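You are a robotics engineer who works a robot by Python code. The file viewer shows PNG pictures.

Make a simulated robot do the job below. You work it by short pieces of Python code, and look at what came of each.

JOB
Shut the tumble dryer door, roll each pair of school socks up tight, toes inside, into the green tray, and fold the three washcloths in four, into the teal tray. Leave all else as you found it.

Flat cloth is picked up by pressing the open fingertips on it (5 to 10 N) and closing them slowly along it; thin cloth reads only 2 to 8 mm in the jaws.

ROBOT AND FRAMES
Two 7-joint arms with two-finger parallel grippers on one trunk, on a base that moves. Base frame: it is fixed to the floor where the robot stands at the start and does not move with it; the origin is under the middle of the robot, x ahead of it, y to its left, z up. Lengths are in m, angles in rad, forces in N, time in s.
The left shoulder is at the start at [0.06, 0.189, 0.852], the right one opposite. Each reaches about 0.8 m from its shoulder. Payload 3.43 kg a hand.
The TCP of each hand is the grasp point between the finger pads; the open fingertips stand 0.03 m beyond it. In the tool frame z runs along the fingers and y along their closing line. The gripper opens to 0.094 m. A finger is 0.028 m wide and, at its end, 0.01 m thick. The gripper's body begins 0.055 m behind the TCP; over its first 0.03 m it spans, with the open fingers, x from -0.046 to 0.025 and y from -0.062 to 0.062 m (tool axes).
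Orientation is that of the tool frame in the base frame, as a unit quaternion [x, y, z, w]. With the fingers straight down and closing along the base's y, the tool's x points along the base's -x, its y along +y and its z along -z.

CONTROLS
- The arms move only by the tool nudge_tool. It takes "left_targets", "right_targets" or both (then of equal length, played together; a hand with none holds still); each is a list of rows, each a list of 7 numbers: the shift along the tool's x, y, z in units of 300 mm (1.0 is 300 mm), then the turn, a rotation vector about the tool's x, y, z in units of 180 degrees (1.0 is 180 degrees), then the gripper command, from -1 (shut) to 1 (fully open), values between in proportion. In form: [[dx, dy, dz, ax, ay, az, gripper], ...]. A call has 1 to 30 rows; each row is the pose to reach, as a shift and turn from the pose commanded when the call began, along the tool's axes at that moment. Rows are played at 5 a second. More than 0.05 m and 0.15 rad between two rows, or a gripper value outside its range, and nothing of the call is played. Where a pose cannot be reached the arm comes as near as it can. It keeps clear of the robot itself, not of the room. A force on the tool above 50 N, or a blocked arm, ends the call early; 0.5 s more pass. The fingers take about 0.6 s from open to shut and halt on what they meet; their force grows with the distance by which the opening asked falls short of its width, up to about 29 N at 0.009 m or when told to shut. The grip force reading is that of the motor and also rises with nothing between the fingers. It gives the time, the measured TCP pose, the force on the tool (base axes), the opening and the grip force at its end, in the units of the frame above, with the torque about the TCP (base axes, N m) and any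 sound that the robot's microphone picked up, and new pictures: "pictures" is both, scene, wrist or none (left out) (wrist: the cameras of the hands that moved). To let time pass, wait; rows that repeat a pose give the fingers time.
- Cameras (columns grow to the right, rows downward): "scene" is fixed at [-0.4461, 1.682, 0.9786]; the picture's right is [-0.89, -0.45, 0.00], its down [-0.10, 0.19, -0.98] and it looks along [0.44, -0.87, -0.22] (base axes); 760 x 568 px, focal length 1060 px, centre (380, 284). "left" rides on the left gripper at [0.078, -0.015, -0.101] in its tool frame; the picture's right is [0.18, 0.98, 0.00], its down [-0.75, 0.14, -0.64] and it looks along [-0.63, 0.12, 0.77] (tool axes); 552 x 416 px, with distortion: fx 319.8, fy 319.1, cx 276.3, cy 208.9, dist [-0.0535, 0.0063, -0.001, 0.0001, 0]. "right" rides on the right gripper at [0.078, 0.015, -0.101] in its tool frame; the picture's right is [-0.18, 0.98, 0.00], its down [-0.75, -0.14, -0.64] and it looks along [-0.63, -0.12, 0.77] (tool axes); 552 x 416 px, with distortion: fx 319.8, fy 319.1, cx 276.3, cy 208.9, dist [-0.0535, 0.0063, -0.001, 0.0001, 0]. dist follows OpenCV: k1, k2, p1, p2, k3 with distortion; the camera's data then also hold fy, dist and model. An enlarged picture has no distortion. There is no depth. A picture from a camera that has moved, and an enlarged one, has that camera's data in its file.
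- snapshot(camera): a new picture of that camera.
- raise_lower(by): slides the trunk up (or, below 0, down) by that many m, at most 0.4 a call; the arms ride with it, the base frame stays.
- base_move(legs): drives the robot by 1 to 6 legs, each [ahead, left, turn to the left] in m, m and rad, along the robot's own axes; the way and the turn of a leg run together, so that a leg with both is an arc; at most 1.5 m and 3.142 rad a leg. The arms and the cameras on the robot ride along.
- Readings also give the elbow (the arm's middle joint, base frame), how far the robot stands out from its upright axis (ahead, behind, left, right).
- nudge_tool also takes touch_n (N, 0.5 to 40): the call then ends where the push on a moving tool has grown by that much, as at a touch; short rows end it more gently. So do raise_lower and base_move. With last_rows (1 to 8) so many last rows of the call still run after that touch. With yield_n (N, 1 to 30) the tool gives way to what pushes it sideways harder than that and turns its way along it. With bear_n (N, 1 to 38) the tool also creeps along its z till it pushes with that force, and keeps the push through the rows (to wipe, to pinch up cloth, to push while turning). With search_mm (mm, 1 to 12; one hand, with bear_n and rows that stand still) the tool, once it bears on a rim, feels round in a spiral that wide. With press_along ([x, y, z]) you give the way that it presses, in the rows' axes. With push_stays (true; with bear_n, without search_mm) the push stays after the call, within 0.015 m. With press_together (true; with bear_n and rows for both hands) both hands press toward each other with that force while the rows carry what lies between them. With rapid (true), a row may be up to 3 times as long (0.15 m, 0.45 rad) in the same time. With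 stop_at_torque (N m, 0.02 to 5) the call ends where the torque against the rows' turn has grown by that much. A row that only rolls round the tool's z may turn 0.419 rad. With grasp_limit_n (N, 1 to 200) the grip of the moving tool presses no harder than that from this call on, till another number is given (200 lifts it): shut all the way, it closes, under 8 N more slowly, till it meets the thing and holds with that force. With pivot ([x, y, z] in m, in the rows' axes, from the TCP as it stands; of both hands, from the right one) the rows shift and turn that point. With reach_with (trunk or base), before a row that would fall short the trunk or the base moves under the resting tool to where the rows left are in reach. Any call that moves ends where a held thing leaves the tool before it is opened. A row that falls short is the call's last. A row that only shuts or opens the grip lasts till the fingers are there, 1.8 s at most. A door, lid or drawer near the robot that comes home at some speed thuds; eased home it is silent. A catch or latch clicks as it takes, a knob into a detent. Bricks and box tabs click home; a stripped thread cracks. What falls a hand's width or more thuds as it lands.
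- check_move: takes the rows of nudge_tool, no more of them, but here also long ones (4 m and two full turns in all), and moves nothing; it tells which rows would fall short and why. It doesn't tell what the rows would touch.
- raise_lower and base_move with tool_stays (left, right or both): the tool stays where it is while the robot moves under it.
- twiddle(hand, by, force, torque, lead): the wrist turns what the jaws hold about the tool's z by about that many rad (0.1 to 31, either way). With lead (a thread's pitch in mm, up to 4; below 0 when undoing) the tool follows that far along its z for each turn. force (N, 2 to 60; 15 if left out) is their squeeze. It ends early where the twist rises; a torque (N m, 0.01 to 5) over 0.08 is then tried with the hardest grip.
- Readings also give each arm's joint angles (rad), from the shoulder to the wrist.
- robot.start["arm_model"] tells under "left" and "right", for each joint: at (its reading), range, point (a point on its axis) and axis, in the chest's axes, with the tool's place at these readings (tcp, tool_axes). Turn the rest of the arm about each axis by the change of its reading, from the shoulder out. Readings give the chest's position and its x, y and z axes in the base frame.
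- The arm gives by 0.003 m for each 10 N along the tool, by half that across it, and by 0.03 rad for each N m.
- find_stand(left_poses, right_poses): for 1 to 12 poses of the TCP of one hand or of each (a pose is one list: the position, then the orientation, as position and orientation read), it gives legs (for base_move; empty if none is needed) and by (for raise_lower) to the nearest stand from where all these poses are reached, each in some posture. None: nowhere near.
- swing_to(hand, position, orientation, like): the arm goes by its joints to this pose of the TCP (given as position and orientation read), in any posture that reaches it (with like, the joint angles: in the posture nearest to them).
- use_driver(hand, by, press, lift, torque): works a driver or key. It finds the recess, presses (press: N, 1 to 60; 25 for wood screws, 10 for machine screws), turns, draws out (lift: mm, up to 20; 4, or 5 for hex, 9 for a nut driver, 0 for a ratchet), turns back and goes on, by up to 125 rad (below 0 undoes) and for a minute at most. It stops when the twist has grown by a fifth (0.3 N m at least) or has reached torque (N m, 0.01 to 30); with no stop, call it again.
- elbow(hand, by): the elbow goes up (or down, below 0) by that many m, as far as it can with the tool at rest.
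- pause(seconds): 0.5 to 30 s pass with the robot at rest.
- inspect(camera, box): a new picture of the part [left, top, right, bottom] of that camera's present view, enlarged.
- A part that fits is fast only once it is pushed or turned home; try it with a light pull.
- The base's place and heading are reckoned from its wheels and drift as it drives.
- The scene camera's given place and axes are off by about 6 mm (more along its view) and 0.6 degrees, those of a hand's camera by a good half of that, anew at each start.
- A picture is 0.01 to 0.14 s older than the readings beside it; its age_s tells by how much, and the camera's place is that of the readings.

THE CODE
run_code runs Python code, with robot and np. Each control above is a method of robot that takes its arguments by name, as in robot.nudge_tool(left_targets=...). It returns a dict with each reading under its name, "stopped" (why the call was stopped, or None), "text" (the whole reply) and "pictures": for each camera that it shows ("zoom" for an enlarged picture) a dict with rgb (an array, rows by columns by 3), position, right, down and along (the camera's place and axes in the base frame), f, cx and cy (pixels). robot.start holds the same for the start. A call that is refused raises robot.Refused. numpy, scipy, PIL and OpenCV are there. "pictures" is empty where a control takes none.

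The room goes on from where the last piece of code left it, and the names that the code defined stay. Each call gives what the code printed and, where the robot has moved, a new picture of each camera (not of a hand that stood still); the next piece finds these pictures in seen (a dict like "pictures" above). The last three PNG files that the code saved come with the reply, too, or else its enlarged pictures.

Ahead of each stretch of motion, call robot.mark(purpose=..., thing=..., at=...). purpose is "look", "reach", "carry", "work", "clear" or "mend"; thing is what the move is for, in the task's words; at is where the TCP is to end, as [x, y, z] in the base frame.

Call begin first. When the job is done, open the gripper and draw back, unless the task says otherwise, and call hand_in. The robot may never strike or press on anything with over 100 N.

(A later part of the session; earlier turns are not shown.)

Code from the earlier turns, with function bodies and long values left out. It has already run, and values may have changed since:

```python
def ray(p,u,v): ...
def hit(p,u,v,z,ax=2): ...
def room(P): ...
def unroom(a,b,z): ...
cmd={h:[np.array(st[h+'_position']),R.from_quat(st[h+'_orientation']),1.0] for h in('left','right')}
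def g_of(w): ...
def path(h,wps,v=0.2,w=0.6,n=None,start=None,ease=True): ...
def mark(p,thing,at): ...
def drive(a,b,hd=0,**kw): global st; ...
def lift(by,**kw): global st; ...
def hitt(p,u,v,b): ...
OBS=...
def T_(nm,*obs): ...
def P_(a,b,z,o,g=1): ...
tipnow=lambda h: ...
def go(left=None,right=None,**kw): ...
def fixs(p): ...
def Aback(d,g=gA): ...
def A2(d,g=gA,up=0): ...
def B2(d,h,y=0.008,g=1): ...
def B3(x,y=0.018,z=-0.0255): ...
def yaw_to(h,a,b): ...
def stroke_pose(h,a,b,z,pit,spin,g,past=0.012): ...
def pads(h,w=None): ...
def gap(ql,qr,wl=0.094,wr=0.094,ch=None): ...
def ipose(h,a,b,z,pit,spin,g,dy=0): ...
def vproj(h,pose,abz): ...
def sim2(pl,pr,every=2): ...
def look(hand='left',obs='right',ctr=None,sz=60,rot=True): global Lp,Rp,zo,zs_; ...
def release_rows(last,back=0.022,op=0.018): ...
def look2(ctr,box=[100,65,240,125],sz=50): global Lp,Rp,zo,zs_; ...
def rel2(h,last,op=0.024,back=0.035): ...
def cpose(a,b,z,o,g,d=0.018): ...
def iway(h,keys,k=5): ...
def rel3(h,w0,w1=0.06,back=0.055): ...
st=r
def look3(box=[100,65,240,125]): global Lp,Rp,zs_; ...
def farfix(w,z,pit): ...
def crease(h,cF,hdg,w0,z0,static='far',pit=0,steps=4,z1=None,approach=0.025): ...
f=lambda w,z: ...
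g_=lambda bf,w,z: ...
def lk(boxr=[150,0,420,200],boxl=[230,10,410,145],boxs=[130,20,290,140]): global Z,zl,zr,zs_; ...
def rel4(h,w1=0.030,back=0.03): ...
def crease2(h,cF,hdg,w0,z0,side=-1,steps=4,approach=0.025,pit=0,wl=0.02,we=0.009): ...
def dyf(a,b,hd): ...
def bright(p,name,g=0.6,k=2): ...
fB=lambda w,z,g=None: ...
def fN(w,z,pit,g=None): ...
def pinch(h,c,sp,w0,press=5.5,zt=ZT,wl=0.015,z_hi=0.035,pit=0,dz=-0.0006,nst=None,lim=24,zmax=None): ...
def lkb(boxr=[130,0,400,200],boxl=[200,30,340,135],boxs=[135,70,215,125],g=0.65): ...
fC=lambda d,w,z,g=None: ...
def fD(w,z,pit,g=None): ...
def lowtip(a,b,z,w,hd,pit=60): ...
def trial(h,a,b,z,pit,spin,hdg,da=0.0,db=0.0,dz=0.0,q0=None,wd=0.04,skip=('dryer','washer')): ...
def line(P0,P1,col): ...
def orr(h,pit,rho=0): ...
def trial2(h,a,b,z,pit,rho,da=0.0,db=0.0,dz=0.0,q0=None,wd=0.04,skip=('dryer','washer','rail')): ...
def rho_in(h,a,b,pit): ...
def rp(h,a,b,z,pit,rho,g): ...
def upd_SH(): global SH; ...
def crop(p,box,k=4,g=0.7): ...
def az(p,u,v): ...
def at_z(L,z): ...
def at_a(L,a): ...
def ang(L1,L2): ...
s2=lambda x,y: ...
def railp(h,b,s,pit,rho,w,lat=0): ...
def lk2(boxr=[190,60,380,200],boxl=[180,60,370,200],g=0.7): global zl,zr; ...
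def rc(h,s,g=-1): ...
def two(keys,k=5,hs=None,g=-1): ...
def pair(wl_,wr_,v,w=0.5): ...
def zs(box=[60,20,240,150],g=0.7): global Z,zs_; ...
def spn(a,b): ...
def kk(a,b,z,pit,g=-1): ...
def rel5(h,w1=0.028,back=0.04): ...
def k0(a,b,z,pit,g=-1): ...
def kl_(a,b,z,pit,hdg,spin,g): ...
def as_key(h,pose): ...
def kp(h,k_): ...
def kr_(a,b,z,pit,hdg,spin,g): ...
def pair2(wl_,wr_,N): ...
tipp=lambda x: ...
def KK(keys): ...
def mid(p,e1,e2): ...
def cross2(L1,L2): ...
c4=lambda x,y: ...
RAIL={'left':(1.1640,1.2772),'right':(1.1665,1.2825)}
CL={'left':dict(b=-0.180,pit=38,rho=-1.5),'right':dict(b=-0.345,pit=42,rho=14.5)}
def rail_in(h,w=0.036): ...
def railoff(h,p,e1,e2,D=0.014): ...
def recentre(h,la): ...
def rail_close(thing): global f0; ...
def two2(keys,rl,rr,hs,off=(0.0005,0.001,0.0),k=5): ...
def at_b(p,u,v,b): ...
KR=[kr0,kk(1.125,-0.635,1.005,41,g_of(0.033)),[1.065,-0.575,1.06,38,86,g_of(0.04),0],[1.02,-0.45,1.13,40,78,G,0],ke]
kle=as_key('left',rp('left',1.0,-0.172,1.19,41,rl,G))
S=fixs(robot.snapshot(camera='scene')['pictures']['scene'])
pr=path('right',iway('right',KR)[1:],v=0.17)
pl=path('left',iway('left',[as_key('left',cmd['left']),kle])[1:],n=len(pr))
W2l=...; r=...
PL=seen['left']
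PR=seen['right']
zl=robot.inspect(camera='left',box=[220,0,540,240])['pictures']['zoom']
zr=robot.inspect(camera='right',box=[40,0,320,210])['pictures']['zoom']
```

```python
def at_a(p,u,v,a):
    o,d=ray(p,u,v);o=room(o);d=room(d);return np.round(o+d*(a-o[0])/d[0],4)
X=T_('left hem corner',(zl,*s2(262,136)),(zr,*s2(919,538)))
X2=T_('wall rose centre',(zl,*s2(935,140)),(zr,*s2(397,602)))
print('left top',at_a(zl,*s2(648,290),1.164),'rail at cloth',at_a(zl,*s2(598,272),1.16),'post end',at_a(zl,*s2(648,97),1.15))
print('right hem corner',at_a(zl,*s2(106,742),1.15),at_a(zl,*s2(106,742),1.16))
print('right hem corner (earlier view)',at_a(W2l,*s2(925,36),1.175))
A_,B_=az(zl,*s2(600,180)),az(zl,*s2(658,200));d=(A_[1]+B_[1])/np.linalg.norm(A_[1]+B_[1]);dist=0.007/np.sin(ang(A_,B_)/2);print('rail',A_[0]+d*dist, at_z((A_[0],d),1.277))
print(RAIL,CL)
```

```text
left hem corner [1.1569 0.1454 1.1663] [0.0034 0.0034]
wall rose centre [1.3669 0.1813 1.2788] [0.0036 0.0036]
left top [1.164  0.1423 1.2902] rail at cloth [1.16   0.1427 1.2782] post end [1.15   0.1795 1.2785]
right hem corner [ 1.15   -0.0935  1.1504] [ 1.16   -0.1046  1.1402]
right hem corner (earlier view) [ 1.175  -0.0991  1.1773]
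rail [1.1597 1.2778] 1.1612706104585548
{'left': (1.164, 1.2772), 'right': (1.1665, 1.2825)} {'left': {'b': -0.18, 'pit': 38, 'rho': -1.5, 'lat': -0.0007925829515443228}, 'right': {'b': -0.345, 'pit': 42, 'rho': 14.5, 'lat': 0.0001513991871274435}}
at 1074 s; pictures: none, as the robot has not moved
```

```python
bc=0.0225;HSp=0.082
RAIL={'left':(1.1615,1.2775),'right':(1.164,1.2815)}
CL={'left':dict(b=bc+HSp,pit=37,rho=round(rho_in('left',1.16,bc+HSp,37),1)),'right':dict(b=bc-HSp,pit=43,rho=round(rho_in('right',1.16,bc-HSp,43),1))}
print(CL)
G=g_of(0.05)
wl_=[rp('left',1.075,bc+HSp+0.002,1.343,39,CL['left']['rho'],G)]+rail_in('left')
wr_=[rp('right',1.075,bc-HSp-0.006,1.337,42,15.5,G)]+rail_in('right')
pl,pr=pair(wl_,wr_,0.08)
print(len(pl));sim2(pl,pr,1)
```

```text
{'left': {'b': 0.10450000000000001, 'pit': 37, 'rho': np.float64(-1.2)}, 'right': {'b': -0.059500000000000004, 'pit': 43, 'rho': np.float64(13.9)}}
15
0 [ 0.06  0.16 -0.02  1.83 -0.01  0.45 -1.61] 0.0 [-0.44  0.3  -0.01  1.68  0.04  0.41 -1.28] 0.0 (0.103, 'body', 'body') {} {}
1 [ 0.06  0.2  -0.04  1.78 -0.    0.49 -1.61] 0.0 [-0.43  0.32 -0.03  1.64  0.04  0.44 -1.29] 0.0 (0.103, 'body', 'body') {} {}
2 [ 0.05  0.23 -0.05  1.73 -0.    0.53 -1.61] 0.0 [-0.42  0.35 -0.04  1.59  0.04  0.46 -1.29] 0.0 (0.103, 'body', 'body') {} {}
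3 [ 0.05  0.28 -0.07  1.66  0.    0.57 -1.61] 0.0 [-0.41  0.39 -0.05  1.54  0.03  0.49 -1.3 ] 0.0 (0.103, 'body', 'body') {} {}
4 [ 0.05  0.33 -0.08  1.59  0.    0.61 -1.61] 0.0 [-0.4   0.43 -0.06  1.48  0.03  0.52 -1.3 ] 0.0 (0.102, 'body', 'body') {} {}
5 [ 0.04  0.38 -0.1   1.52  0.01  0.65 -1.61] 0.0 [-0.39  0.48 -0.08  1.42  0.02  0.55 -1.3 ] 0.0 (0.102, 'body', 'body') {} {}
6 [ 0.04  0.45 -0.11  1.43  0.01  0.69 -1.61] 0.0 [-0.37  0.53 -0.09  1.35  0.01  0.58 -1.3 ] 0.0 (0.102, 'body', 'body') {} {}
7 [ 0.03  0.52 -0.12  1.35  0.    0.73 -1.61] 0.0 [-0.36  0.59 -0.1   1.28  0.01  0.6  -1.31] 0.0 (0.101, 'body', 'body') {} {}
8 [ 0.03  0.58 -0.13  1.28  0.    0.75 -1.6 ] 0.0 [-0.35  0.65 -0.11  1.22  0.01  0.61 -1.31] 0.0 (0.1, 'body', 'body') {} {}
9 [ 0.03  0.65 -0.14  1.21 -0.    0.77 -1.6 ] 0.0 [-0.35  0.7  -0.11  1.16 -0.    0.62 -1.31] 0.0 (0.099, 'body', 'body') {'rail': (0.043, 'fing')} {'rail': (0.039, 'fing')}
10 [ 0.03  0.69 -0.14  1.16 -0.    0.78 -1.6 ] 0.0 [-0.35  0.75 -0.12  1.11 -0.    0.62 -1.31] 0.0 (0.097, 'body', 'body') {'rail': (0.031, 'fing')} {'rail': (0.028, 'fing')}
11 [ 0.03  0.73 -0.14  1.14 -0.    0.77 -1.6 ] 0.0 [-0.35  0.79 -0.12  1.07 -0.    0.62 -1.32] 0.0 (0.095, 'body', 'body') {'rail': (0.024, 'fing')} {'rail': (0.02, 'fing')}
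12 [ 0.03  0.75 -0.13  1.12 -0.    0.76 -1.6 ] 0.0 [-0.34  0.83 -0.12  1.04  0.    0.62 -1.32] 0.0 (0.093, 'body', 'body') {'rail': (0.017, 'fing'), 'bar': (0.044, 'fing')} {'rail': (0.013, 'fing'), 'bar': (0.044, 'fing')}
13 [ 0.03  0.78 -0.13  1.1  -0.    0.75 -1.6 ] 0.0 [-0.34  0.86 -0.13  1.    0.    0.63 -1.32] 0.0 (0.092, 'body', 'body') {'rail': (0.011, 'fing'), 'bar': (0.037, 'fing')} {'rail': (0.006, 'fing'), 'bar': (0.038, 'fing')}
14 [ 0.03  0.81 -0.13  1.07 -0.    0.75 -1.6 ] 0.0 [-0.34  0.89 -0.13  0.97  0.01  0.63 -1.33] 0.0 (0.091, 'body', 'body') {'rail': (0.005, 'fing'), 'bar': (0.032, 'fing')} {'rail': (0.0, 'fing'), 'bar': (0.033, 'fing')}
at 1074 s; pictures: none, as the robot has not moved
```

```python
mark('reach','purple washcloth',pr[-1][0])
r=go(left=pl,right=pr)
print(tipnow('left'),tipnow('right'))
lk2()
```

```text
t=1077.9 stopped=None
 left: room[1.1463 0.1035 1.2985] F[-0.2  0.7  2.3] w=0.0366 gf=0.1 q[ 0.03  0.78 -0.11  1.08 -0.    0.74 -1.59]
 right: room[ 1.1469 -0.0667  1.3001] F[-1.8 -0.1  0. ] w=0.0378 gf=0.1 q[-0.34  0.87 -0.11  0.98  0.    0.63 -1.32]
 | left joints allow a turn about the tool's z of: [1.396, -4.538] | right joints allow a turn about the tool's z of: [4.363, -1.571] | stops so far: 1
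[1.1643 0.1042 1.2745] [ 1.1667 -0.0595  1.2787]
at 1080 s; pictures: scene, right, left, zr.png, zl.png
```

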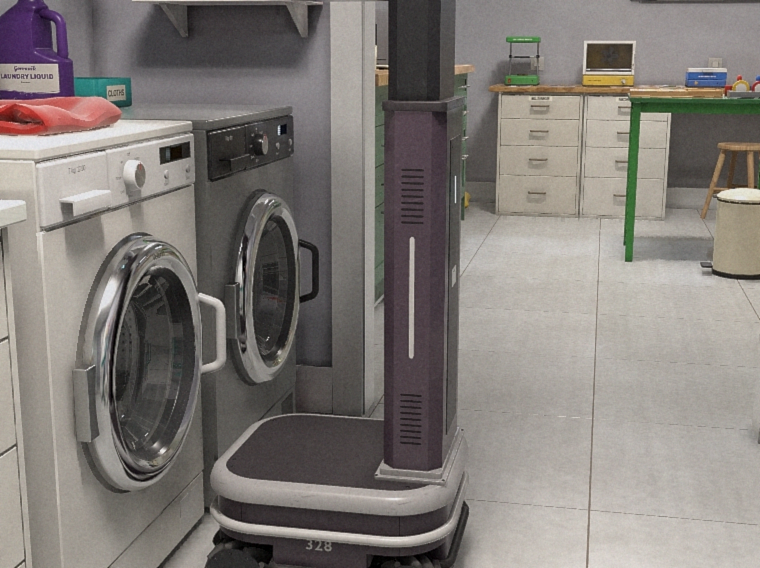

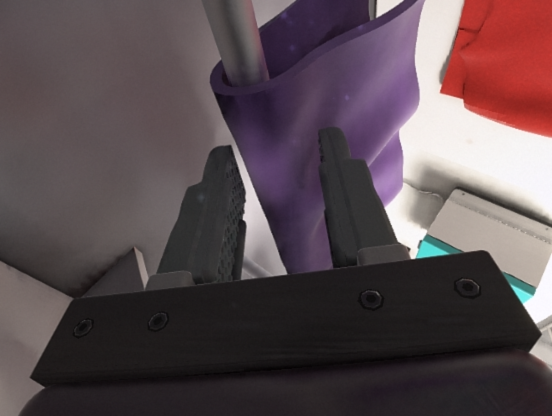

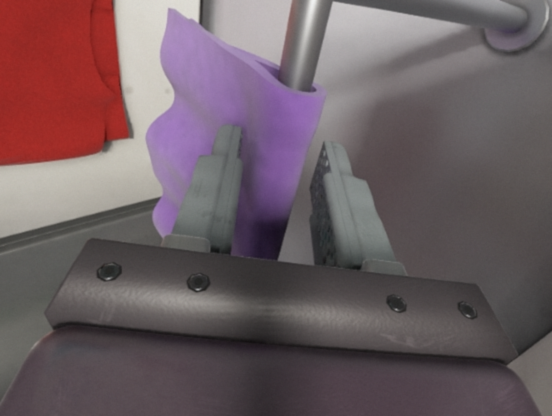

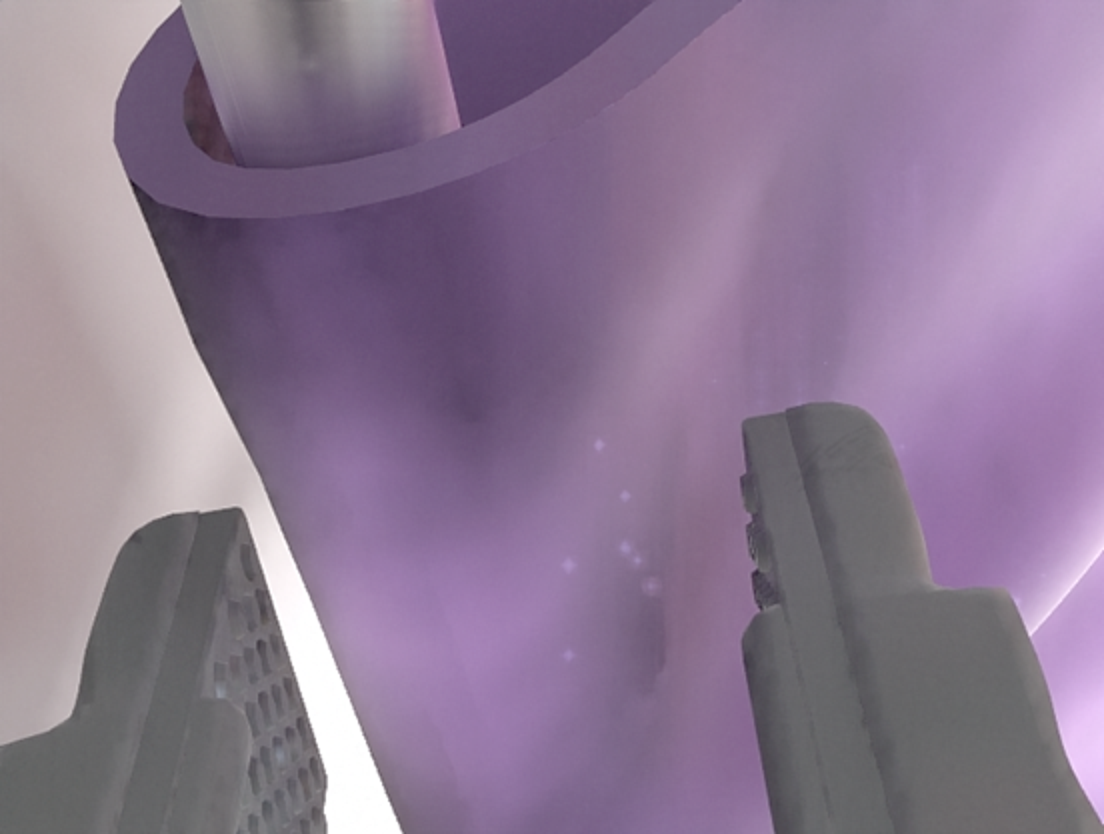

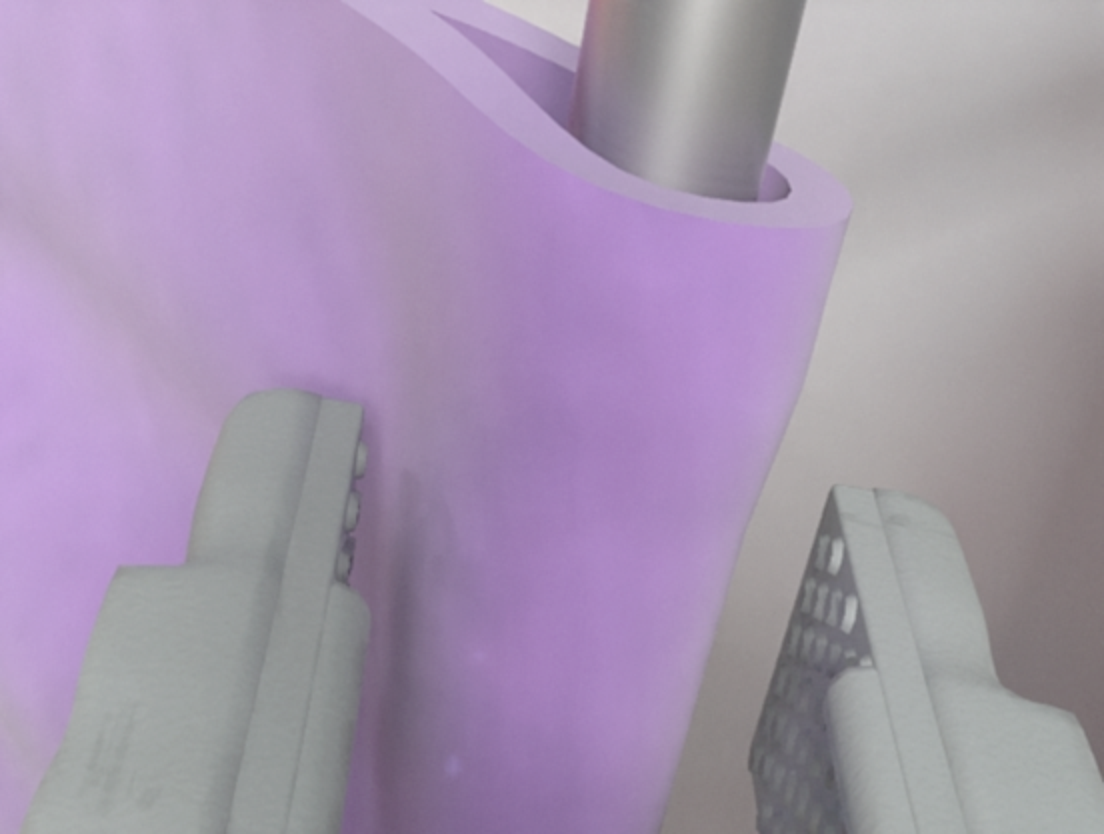

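```python
la=railoff('right',zr,s2(196,50),s2(437,20));lb=railoff('left',zl,s2(582,45),s2(785,75))
print(at_a(zr,*s2(330,185),1.156),at_a(zl,*s2(680,205),1.153))
```

```text
right rail [1.1634 1.2836] along -0.0058 lat 0.0021
left rail [1.1647 1.2759] along -0.0008 lat -0.0001
[ 1.156  -0.1071  1.2913] [1.153  0.1427 1.2907]
at 1080 s; pictures: none, as the robot has not moved
```

```python
RAIL['left']=(1.1627,1.2759);RAIL['right']=(1.1633,1.2822)
recentre('right',la);recentre('left',lb)
r=rail_close('purple washcloth')
print(tipnow('left'),tipnow('right'))
lk2()
```

```text
t=1081.1 stopped=None
 left: room[1.147  0.1043 1.2967] F[-0.3  0.3  1.8] w=0.0213 gf=1.4 q[ 0.03  0.78 -0.11  1.08 -0.    0.74 -1.59]
 right: room[ 1.1483 -0.0669  1.3027] F[-1.8  0.1 -0.3] w=0.0207 gf=2.2 q[-0.34  0.88 -0.12  0.96  0.    0.64 -1.33]
 | left joints allow a turn about the tool's z of: [1.396, -4.538] | right joints allow a turn about the tool's z of: [4.363, -1.571] | stops so far: 1
{'left': array([-0.2, -0.4, -0.5]), 'right': array([ 0.1,  0.2, -0.3])}
t=1084.7 stopped=None
 left: room[1.1347 0.1041 1.3124] F[0.1 0.3 1.8] w=0.0117 gf=4.0 q[ 0.03  0.73 -0.11  1.12  0.    0.75 -1.59]
 right: room[ 1.1338 -0.0668  1.3169] F[-1.8  0.  -0.5] w=0.006 gf=7.6 q[-0.35  0.8  -0.1   1.03 -0.01  0.62 -1.31]
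 | left joints allow a turn about the tool's z of: [1.396, -4.538] | right joints allow a turn about the tool's z of: [4.189, -1.571] | stops so far: 1
[1.1527 0.1047 1.2884] [ 1.1537 -0.0596  1.2956]
at 1086 s; pictures: scene, right, left, zr.png, zl.png
```

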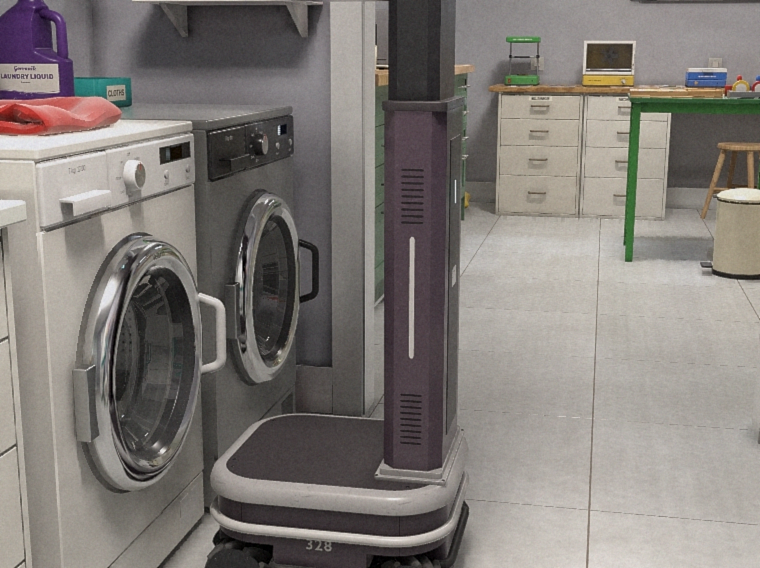

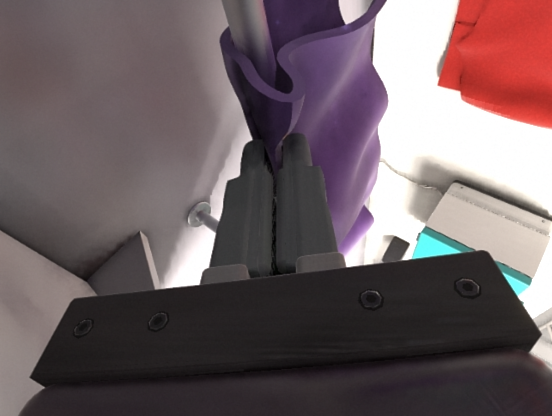

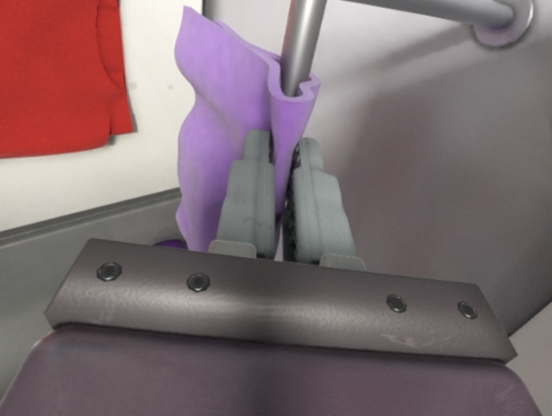

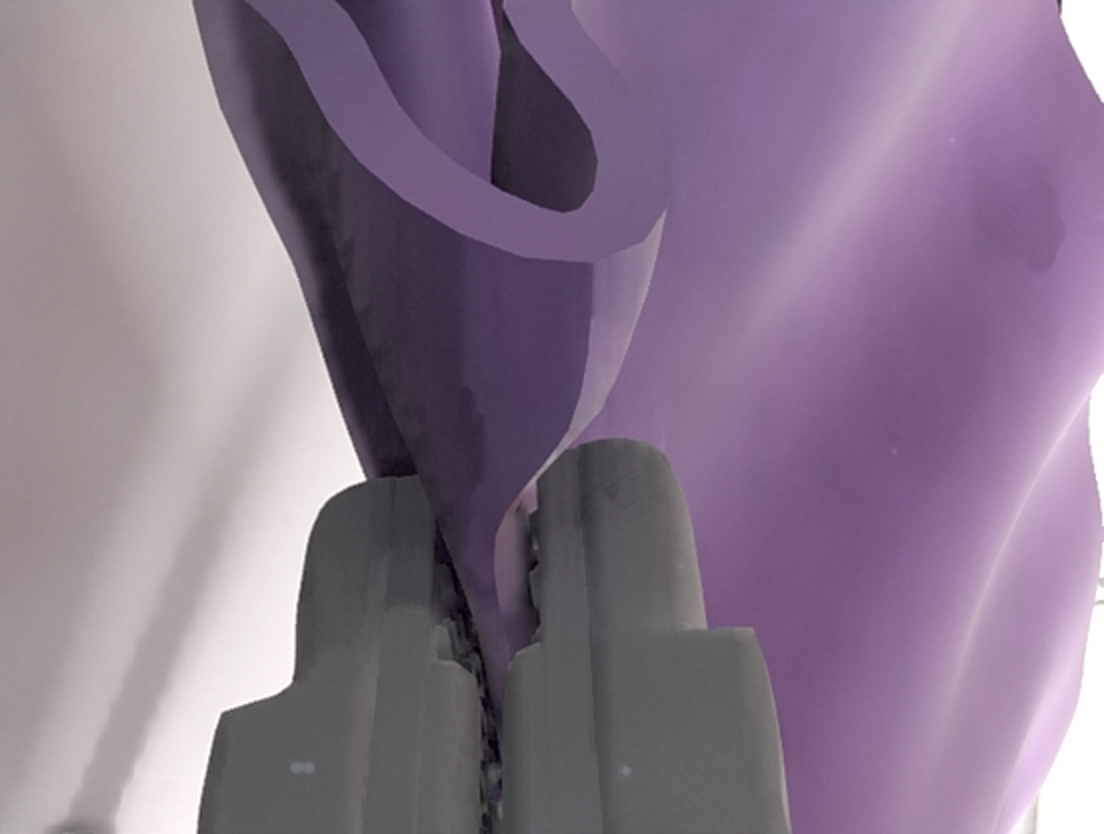

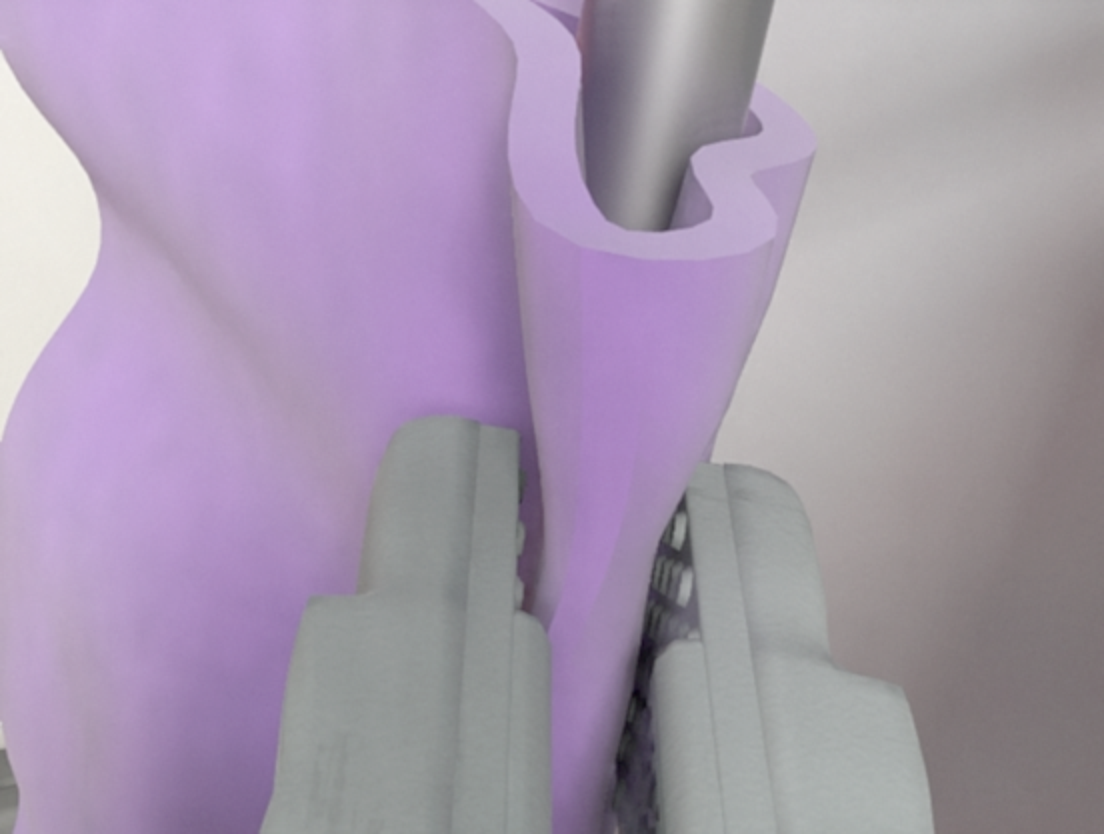

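```python
K=[(1.137,bc,1.324,42),(1.108,bc,1.368,46),(1.072,bc,1.378,47),(1.044,bc,1.32,46),(1.032,bc,1.22,46),(1.028,bc,1.11,47)]
rr=rho_in('right',1.033,bc-HSp,46);rl=rho_in('left',1.032,bc+HSp,46);print(rl,rr)
wl_,wr_=two2(K,rl,rr,HSp,off=(0.0005,0.002,0)); pl,pr=pair(wl_,wr_,0.125)
print(len(pl));sim2(pl,pr,1)
```

```text
-1.7307962853713799 17.999292855502194
19
0 [ 0.03  0.68 -0.1   1.18 -0.01  0.7  -1.59] 0.0 [-0.34  0.78 -0.11  1.04  0.06  0.65 -1.37] 0.0 (0.094, 'body', 'body') {'rail': (0.023, 'fing')} {'rail': (0.02, 'fing')}
1 [ 0.03  0.62 -0.09  1.24 -0.01  0.65 -1.58] 0.0 [-0.33  0.76 -0.12  1.05  0.12  0.67 -1.42] 0.0 (0.097, 'body', 'body') {'rail': (0.029, 'fing')} {'rail': (0.029, 'fing')}
2 [ 0.03  0.57 -0.09  1.29 -0.01  0.63 -1.58] 0.0 [-0.33  0.71 -0.12  1.08  0.13  0.67 -1.43] 0.0 (0.098, 'body', 'body') {'rail': (0.039, 'fing')} {'rail': (0.04, 'fing'), 'upshelf': (0.048, 'fing')}
3 [ 0.03  0.52 -0.09  1.33 -0.01  0.61 -1.58] 0.0 [-0.34  0.66 -0.12  1.13  0.11  0.65 -1.41] 0.0 (0.098, 'body', 'body') {'upshelf': (0.049, 'fing')} {'upshelf': (0.047, 'fing')}
4 [ 0.03  0.45 -0.09  1.39 -0.01  0.59 -1.59] 0.0 [-0.35  0.59 -0.11  1.2   0.09  0.61 -1.4 ] 0.0 (0.098, 'body', 'body') {} {}
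5 [ 0.03  0.36 -0.08  1.48 -0.01  0.55 -1.59] 0.0 [-0.37  0.5  -0.1   1.31  0.06  0.57 -1.37] 0.0 (0.098, 'body', 'body') {} {}
6 [ 0.03  0.28 -0.06  1.59 -0.    0.51 -1.59] 0.0 [-0.39  0.41 -0.07  1.42  0.04  0.51 -1.33] 0.0 (0.098, 'body', 'body') {} {}
7 [ 0.04  0.24 -0.02  1.69 -0.    0.43 -1.6 ] 0.0 [-0.4   0.37 -0.04  1.52  0.03  0.43 -1.32] 0.0 (0.098, 'body', 'body') {} {}
8 [ 0.04  0.21  0.02  1.76 -0.    0.34 -1.6 ] 0.0 [-0.41  0.35  0.    1.6   0.03  0.34 -1.31] 0.0 (0.098, 'body', 'body') {} {}
9 [ 0.04  0.21  0.05  1.83 -0.    0.25 -1.6 ] 0.0 [-0.41  0.34  0.04  1.66  0.02  0.24 -1.3 ] 0.0 (0.098, 'body', 'body') {} {}
10 [ 0.04  0.21  0.09  1.88 -0.    0.15 -1.6 ] 0.0 [-0.42  0.35  0.08  1.71  0.01  0.15 -1.3 ] 0.0 (0.098, 'body', 'body') {} {}
11 [ 0.04  0.23  0.13  1.91 -0.    0.06 -1.6 ] 0.0 [-0.42  0.36  0.11  1.75  0.01  0.07 -1.29] 0.0 (0.098, 'body', 'body') {} {}
12 [ 0.04  0.25  0.17  1.94 -0.   -0.02 -1.6 ] 0.0 [-0.42  0.39  0.13  1.78  0.04 -0.01 -1.32] 0.0 (0.098, 'body', 'body') {} {}
13 [ 0.04  0.28  0.2   1.95 -0.   -0.1  -1.6 ] 0.0 [-0.42  0.41  0.16  1.8   0.04 -0.08 -1.32] 0.0 (0.098, 'body', 'body') {} {}
14 [ 0.04  0.31  0.23  1.96 -0.   -0.17 -1.6 ] 0.0 [-0.42  0.44  0.19  1.8   0.04 -0.14 -1.31] 0.0 (0.098, 'body', 'body') {} {}
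15 [ 0.04  0.34  0.26  1.97 -0.   -0.23 -1.6 ] 0.0 [-0.43  0.47  0.21  1.81  0.03 -0.2  -1.31] 0.0 (0.098, 'body', 'body') {} {}
16 [ 0.04  0.37  0.28  1.97 -0.   -0.29 -1.6 ] 0.0 [-0.43  0.5   0.23  1.81  0.03 -0.25 -1.31] 0.0 (0.098, 'body', 'body') {} {}
17 [ 0.04  0.4   0.3   1.96 -0.   -0.34 -1.6 ] 0.0 [-0.43  0.52  0.25  1.81  0.03 -0.3  -1.31] 0.0 (0.098, 'body', 'body') {} {}
18 [ 0.04  0.43  0.32  1.96 -0.   -0.39 -1.6 ] 0.0 [-0.43  0.55  0.27  1.8   0.03 -0.34 -1.31] 0.0 (0.098, 'body', 'body') {} {}
at 1086 s; pictures: none, as the robot has not moved
```

```python
mark('carry','purple washcloth',pr[-1][0])
r=go(left=pl,right=pr,grasp_limit_n=20)
print(tipnow('left'),tipnow('right'))
ok=r and not r['stopped'] and st['left_width']>0.003 and st['right_width']>0.003
lk2([100,0,460,270],[100,0,460,270])
print(ok)
```

```text
t=1087.4 stopped=stopped in row 5 (left hand): the force on the tool passed its limit at 54 N (the readings are from after the stop); the commanded pose is now the measured one
 left: room[1.1044 0.1007 1.3309] F[-0.2  0.6  2.9] w=0.0057 gf=16.9 q[ 0.03  0.61 -0.07  1.26  0.02  0.65 -1.61]
 right: room[ 1.1031 -0.0677  1.3515] F[-1.5  0.4 -0.1] w=0.0054 gf=16.0 q[-0.34  0.7  -0.09  1.12  0.12  0.61 -1.42]
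 | left joints allow a turn about the tool's z of: [1.396, -4.538] | right joints allow a turn about the tool's z of: [4.363, -1.571] | stops so far: 2, the hardest at 54 N | stopped in row 5 (left hand): the force on the tool passed its limit at 54 N (the readings are from after the stop); the commanded pose is now the measured one
[1.1235 0.101  1.3078] [ 1.1229 -0.0586  1.3309]
False
at 1089 s; hardest force stop 54 N; pictures: scene, right, left, zr.png, zl.png
```

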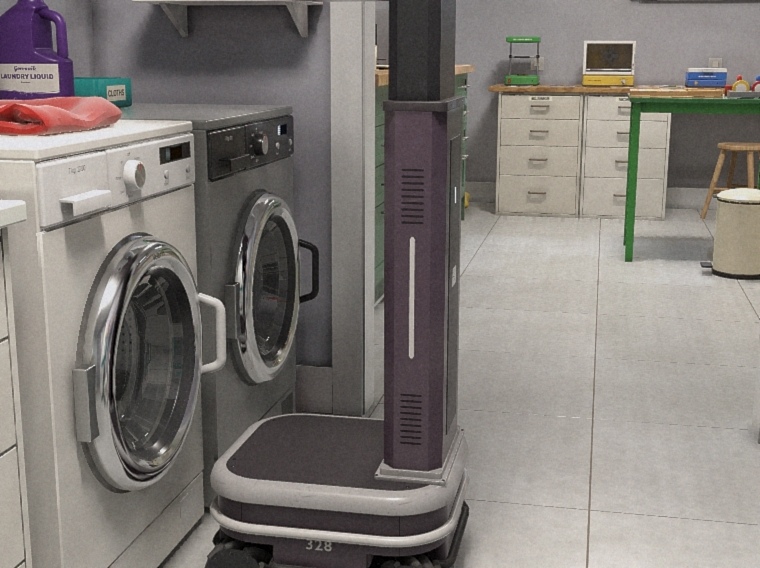

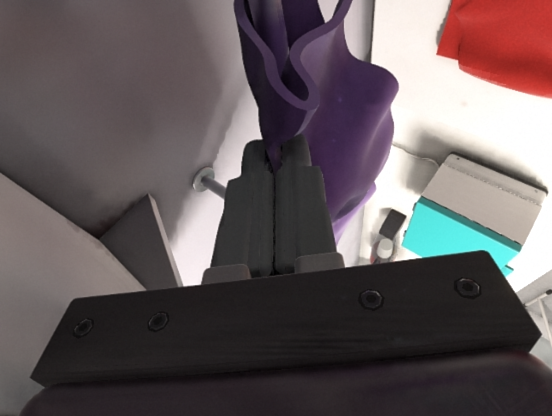

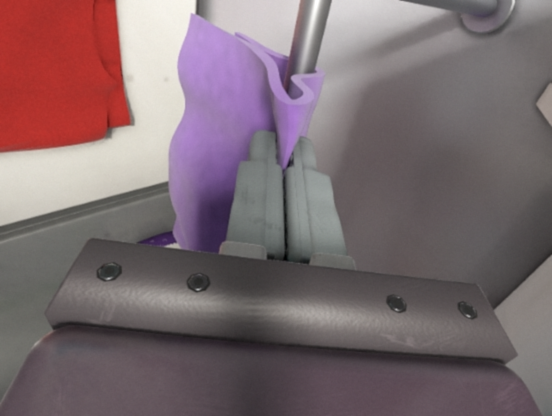

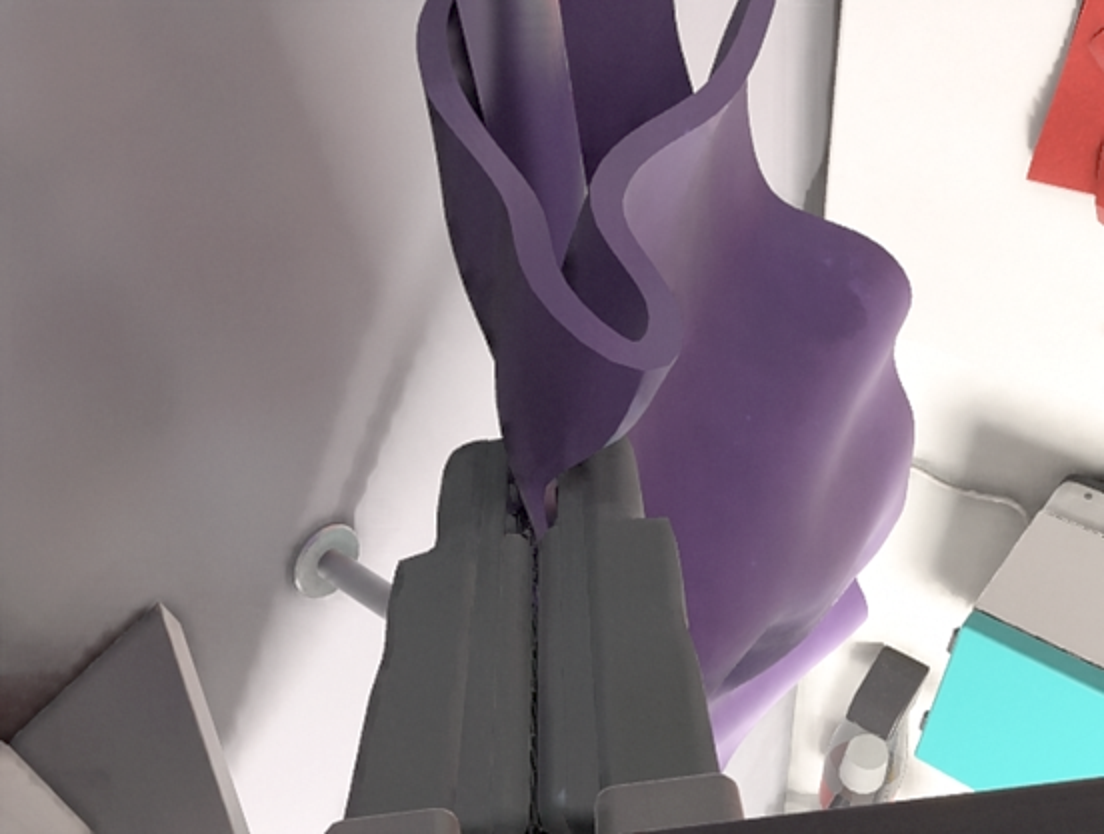

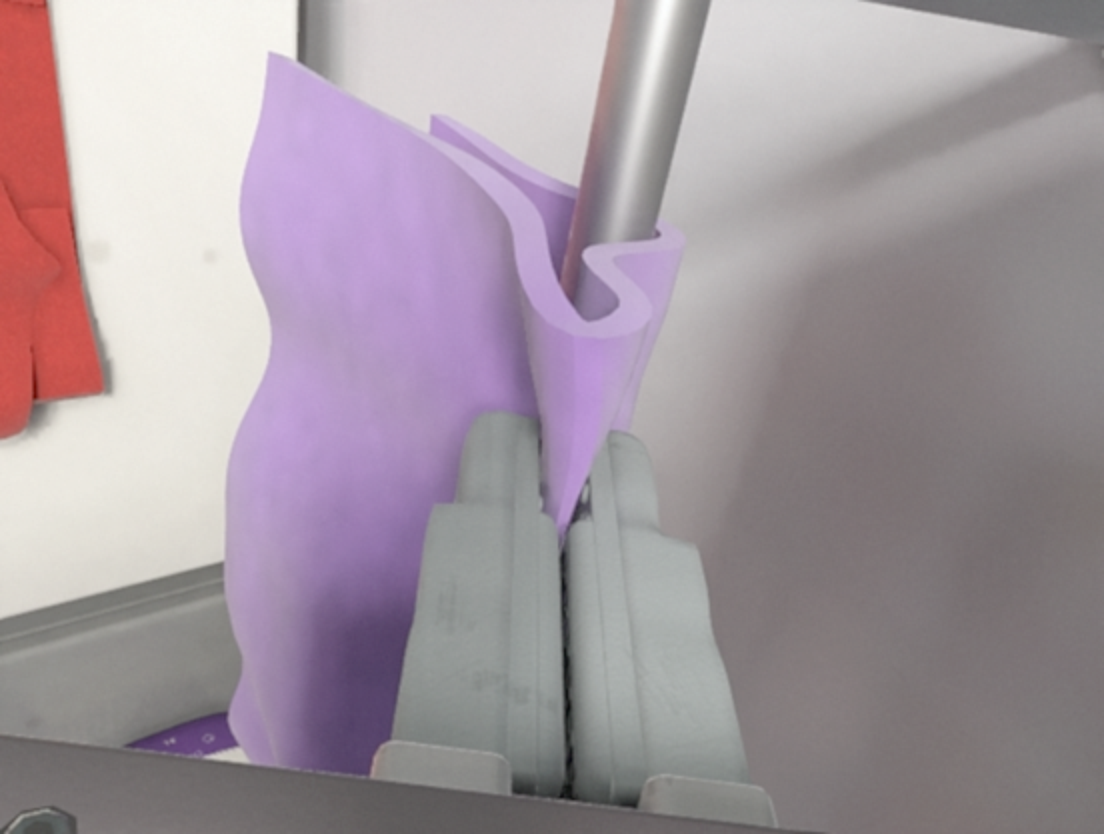

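```python
print(st['text'])
CLp=seen['left'];CRp=seen['right']
bright(PL,'a.png',0.7,2);bright(PR,'b.png',0.7,2);bright(CRp,'c.png',0.7,2)
print(room(CLp['position']),room(CRp['position']))
```

```text
time: 1087.4
left_position: [1.039, 0.3876, 1.3309]
left_orientation: [0.568, 0.749, 0.273, 0.202]
left_force: [-0.2, 0.6, 2.9]
left_wrist_torque: [-0.14, 0.25, -0.06]
left_width: 0.0057
left_grip_force: 16.9
left_joint angles: [0.03, 0.606, -0.068, 1.264, 0.016, 0.654, -1.607]
left_elbow: [0.661, 0.2719, 1.5141]
right_position: [1.0821, 0.2248, 1.3515]
right_orientation: [0.764, -0.51, 0.111, -0.38]
right_force: [-1.5, 0.4, -0.1]
right_wrist_torque: [-0.03, -0.15, -0.11]
right_width: 0.0054
right_grip_force: 16.0
right_joint angles: [-0.337, 0.696, -0.093, 1.122, 0.117, 0.613, -1.422]
right_elbow: [0.7511, -0.025, 1.498]
left joints allow a turn about the tool's z of: [1.396, -4.538]
right joints allow a turn about the tool's z of: [4.363, -1.571]
trunk travel left (down, up): [-0.834, 0.156]
robot x, y, heading: [0.4612, 0.0186, 0.272]
stands out: [0.69, 0.25, 0.31, 0.27]
chest position: [0.4559, 0.0133, 1.2647]
chest axes: [[0.9634, 0.2681, 0.0049], [-0.2681, 0.9634, -0.0001], [-0.0047, -0.0012, 1.0]]
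stops so far: 2, the hardest at 54 N
stopped in row 5 (left hand): the force on the tool passed its limit at 54 N (the readings are from after the stop); the commanded pose is now the measured one
[1.0402 0.1774 1.3945] [ 1.0533 -0.1712  1.3875]
at 1089 s; pictures: a.png, b.png, c.png
```

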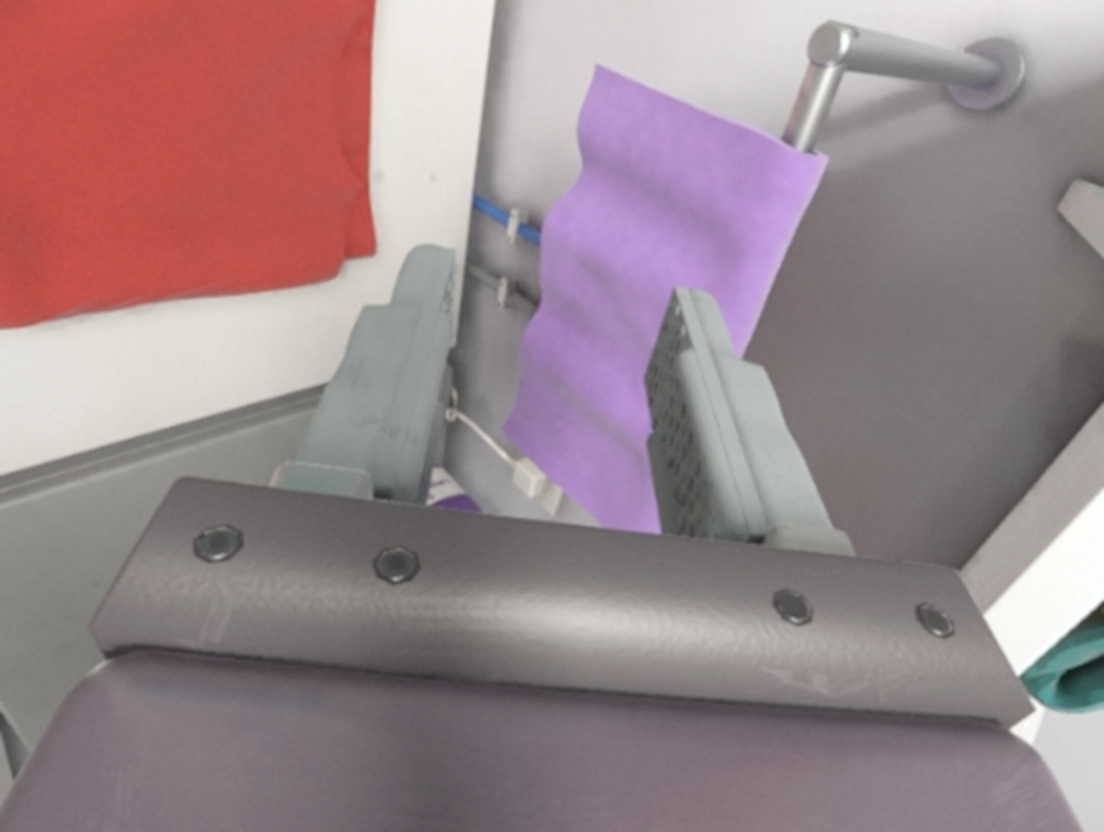

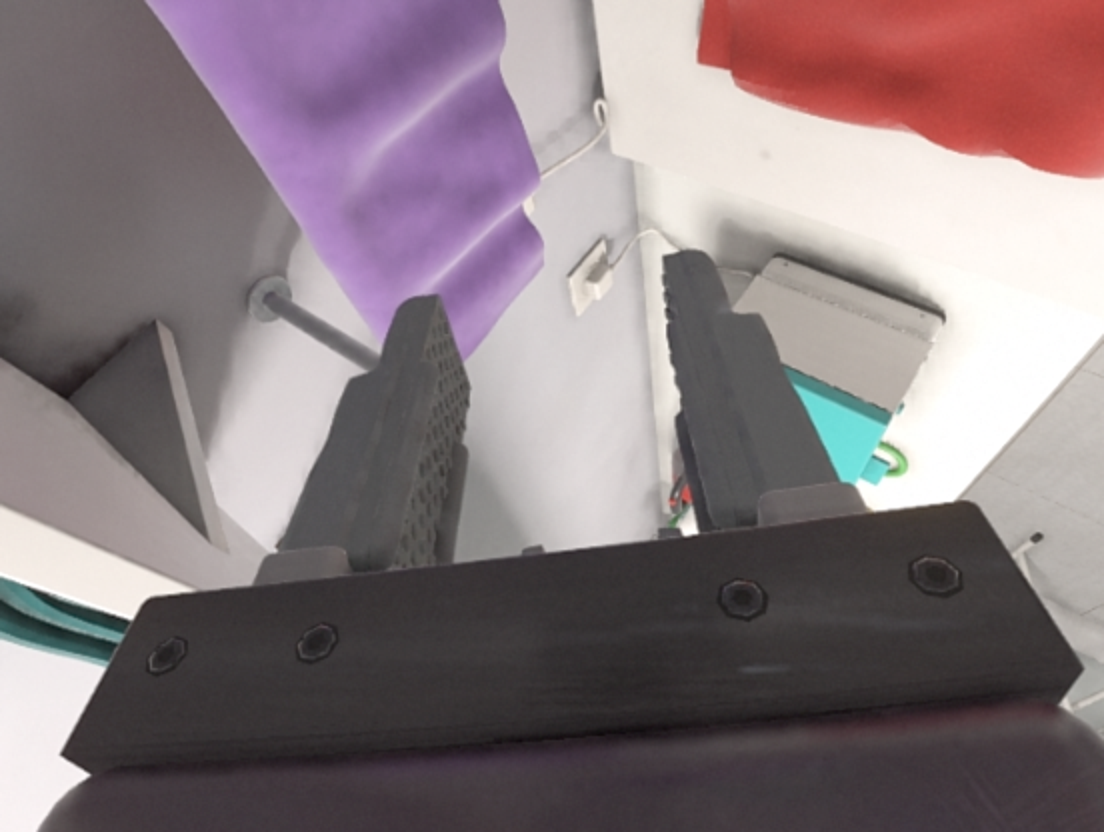

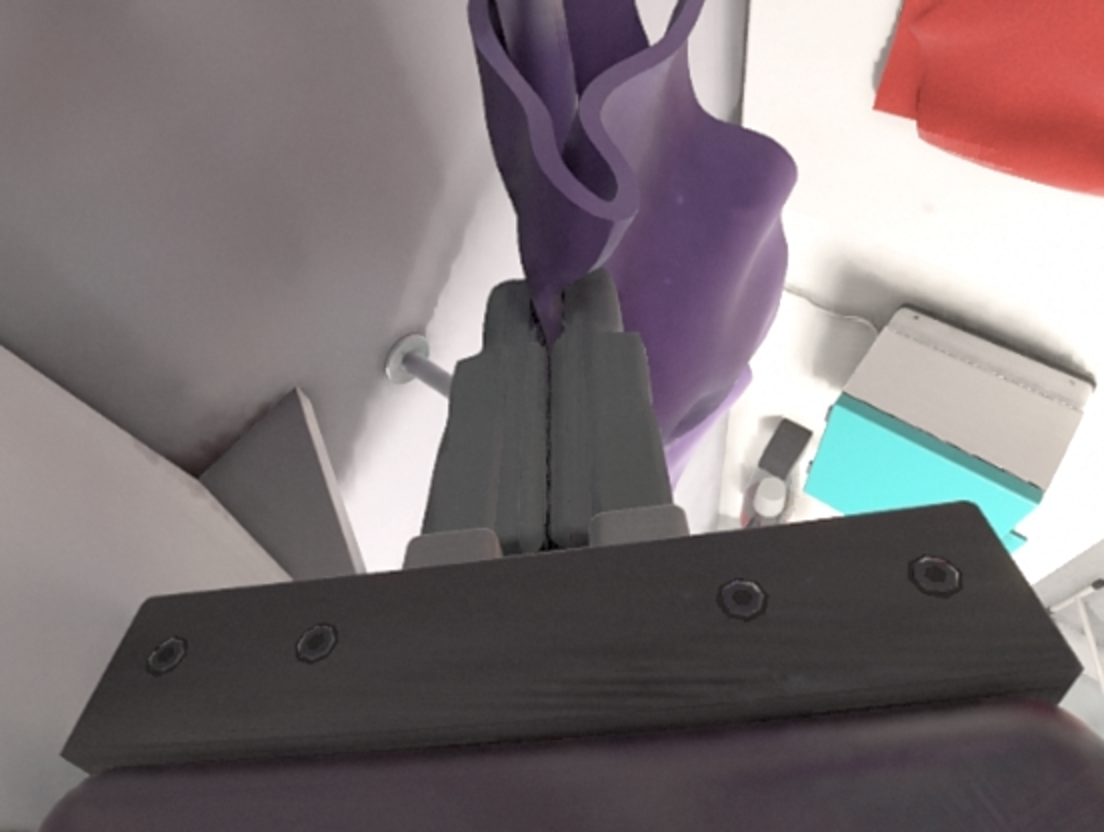

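```python
L1=az(CRp,*s2(100,412));L2=az(PR,*s2(35,378));L3=az(PL,*s2(1040,482))
print('wall line',cross2(L1,L2),cross2(L1,L3))
for L in(L1,L2,L3): o,d=L;print('z at a=1.37',o[1]+d[1]*(1.37-o[0])/d[0],o)
for nm,p,u,v in[('PR lower',PR,20,510),('PR lower2',PR,180,585),('PR upper',PR,20,585),('PL lower',PL,1040,555),('PL upper',PL,1070,625),('towel top',PR,20,645)]:
    L=az(p,*s2(u,v));print(nm,np.degrees(np.arctan2(L[1][1],L[1][0])).round(1),[round(at_z(L,z),3) for z in(1.41,1.42,1.43,1.44,1.45,1.46)])
print('bracket bottom',at_a(CRp,*s2(298,388),1.37),at_a(PR,*s2(157,321),1.37),at_a(PL,*s2(1070,185),1.37))
print('bracket top',at_a(CRp,*s2(200,478),1.37),at_a(PR,*s2(68,398),1.37))
for bb in(0.17,0.2,0.22): print(at_b(PR,*s2(215,545),bb) if False else room(hitt(PR,*s2(215,545),bb)))
```

```text
wall line (array([1.4043, 1.4389]), array([0.3548, 0.4862])) (array([1.3043, 1.4242]), array([0.2537, 0.4063]))
z at a=1.37 1.4338561165387727 [1.0533 1.3875]
z at a=1.37 1.434663739475627 [0.9217 1.3796]
z at a=1.37 1.4270011867848216 [0.8983 1.4072]
PR lower 16.7 [np.float64(1.023), np.float64(1.057), np.float64(1.09), np.float64(1.123), np.float64(1.157), np.float64(1.19)]
PR lower2 16.9 [np.float64(1.022), np.float64(1.054), np.float64(1.087), np.float64(1.12), np.float64(1.153), np.float64(1.186)]
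PR upper 22.2 [np.float64(0.996), np.float64(1.02), np.float64(1.045), np.float64(1.069), np.float64(1.094), np.float64(1.118)]
PL lower 5.8 [np.float64(0.926), np.float64(1.024), np.float64(1.122), np.float64(1.219), np.float64(1.317), np.float64(1.415)]
PL upper 10.7 [np.float64(0.913), np.float64(0.966), np.float64(1.019), np.float64(1.072), np.float64(1.125), np.float64(1.177)]
towel top 26.9 [np.float64(0.982), np.float64(1.001), np.float64(1.021), np.float64(1.041), np.float64(1.061), np.float64(1.08)]
bracket bottom [1.37   0.1291 1.3523] [1.37   0.1301 1.3556] [1.37   0.1411 1.3434]
bracket top [1.37   0.1284 1.4317] [1.37   0.1284 1.4334]
[1.2203 0.17   1.4398]
[1.2469 0.2    1.4452]
[1.2646 0.22   1.4487]
at 1089 s; pictures: none, as the robot has not moved
```

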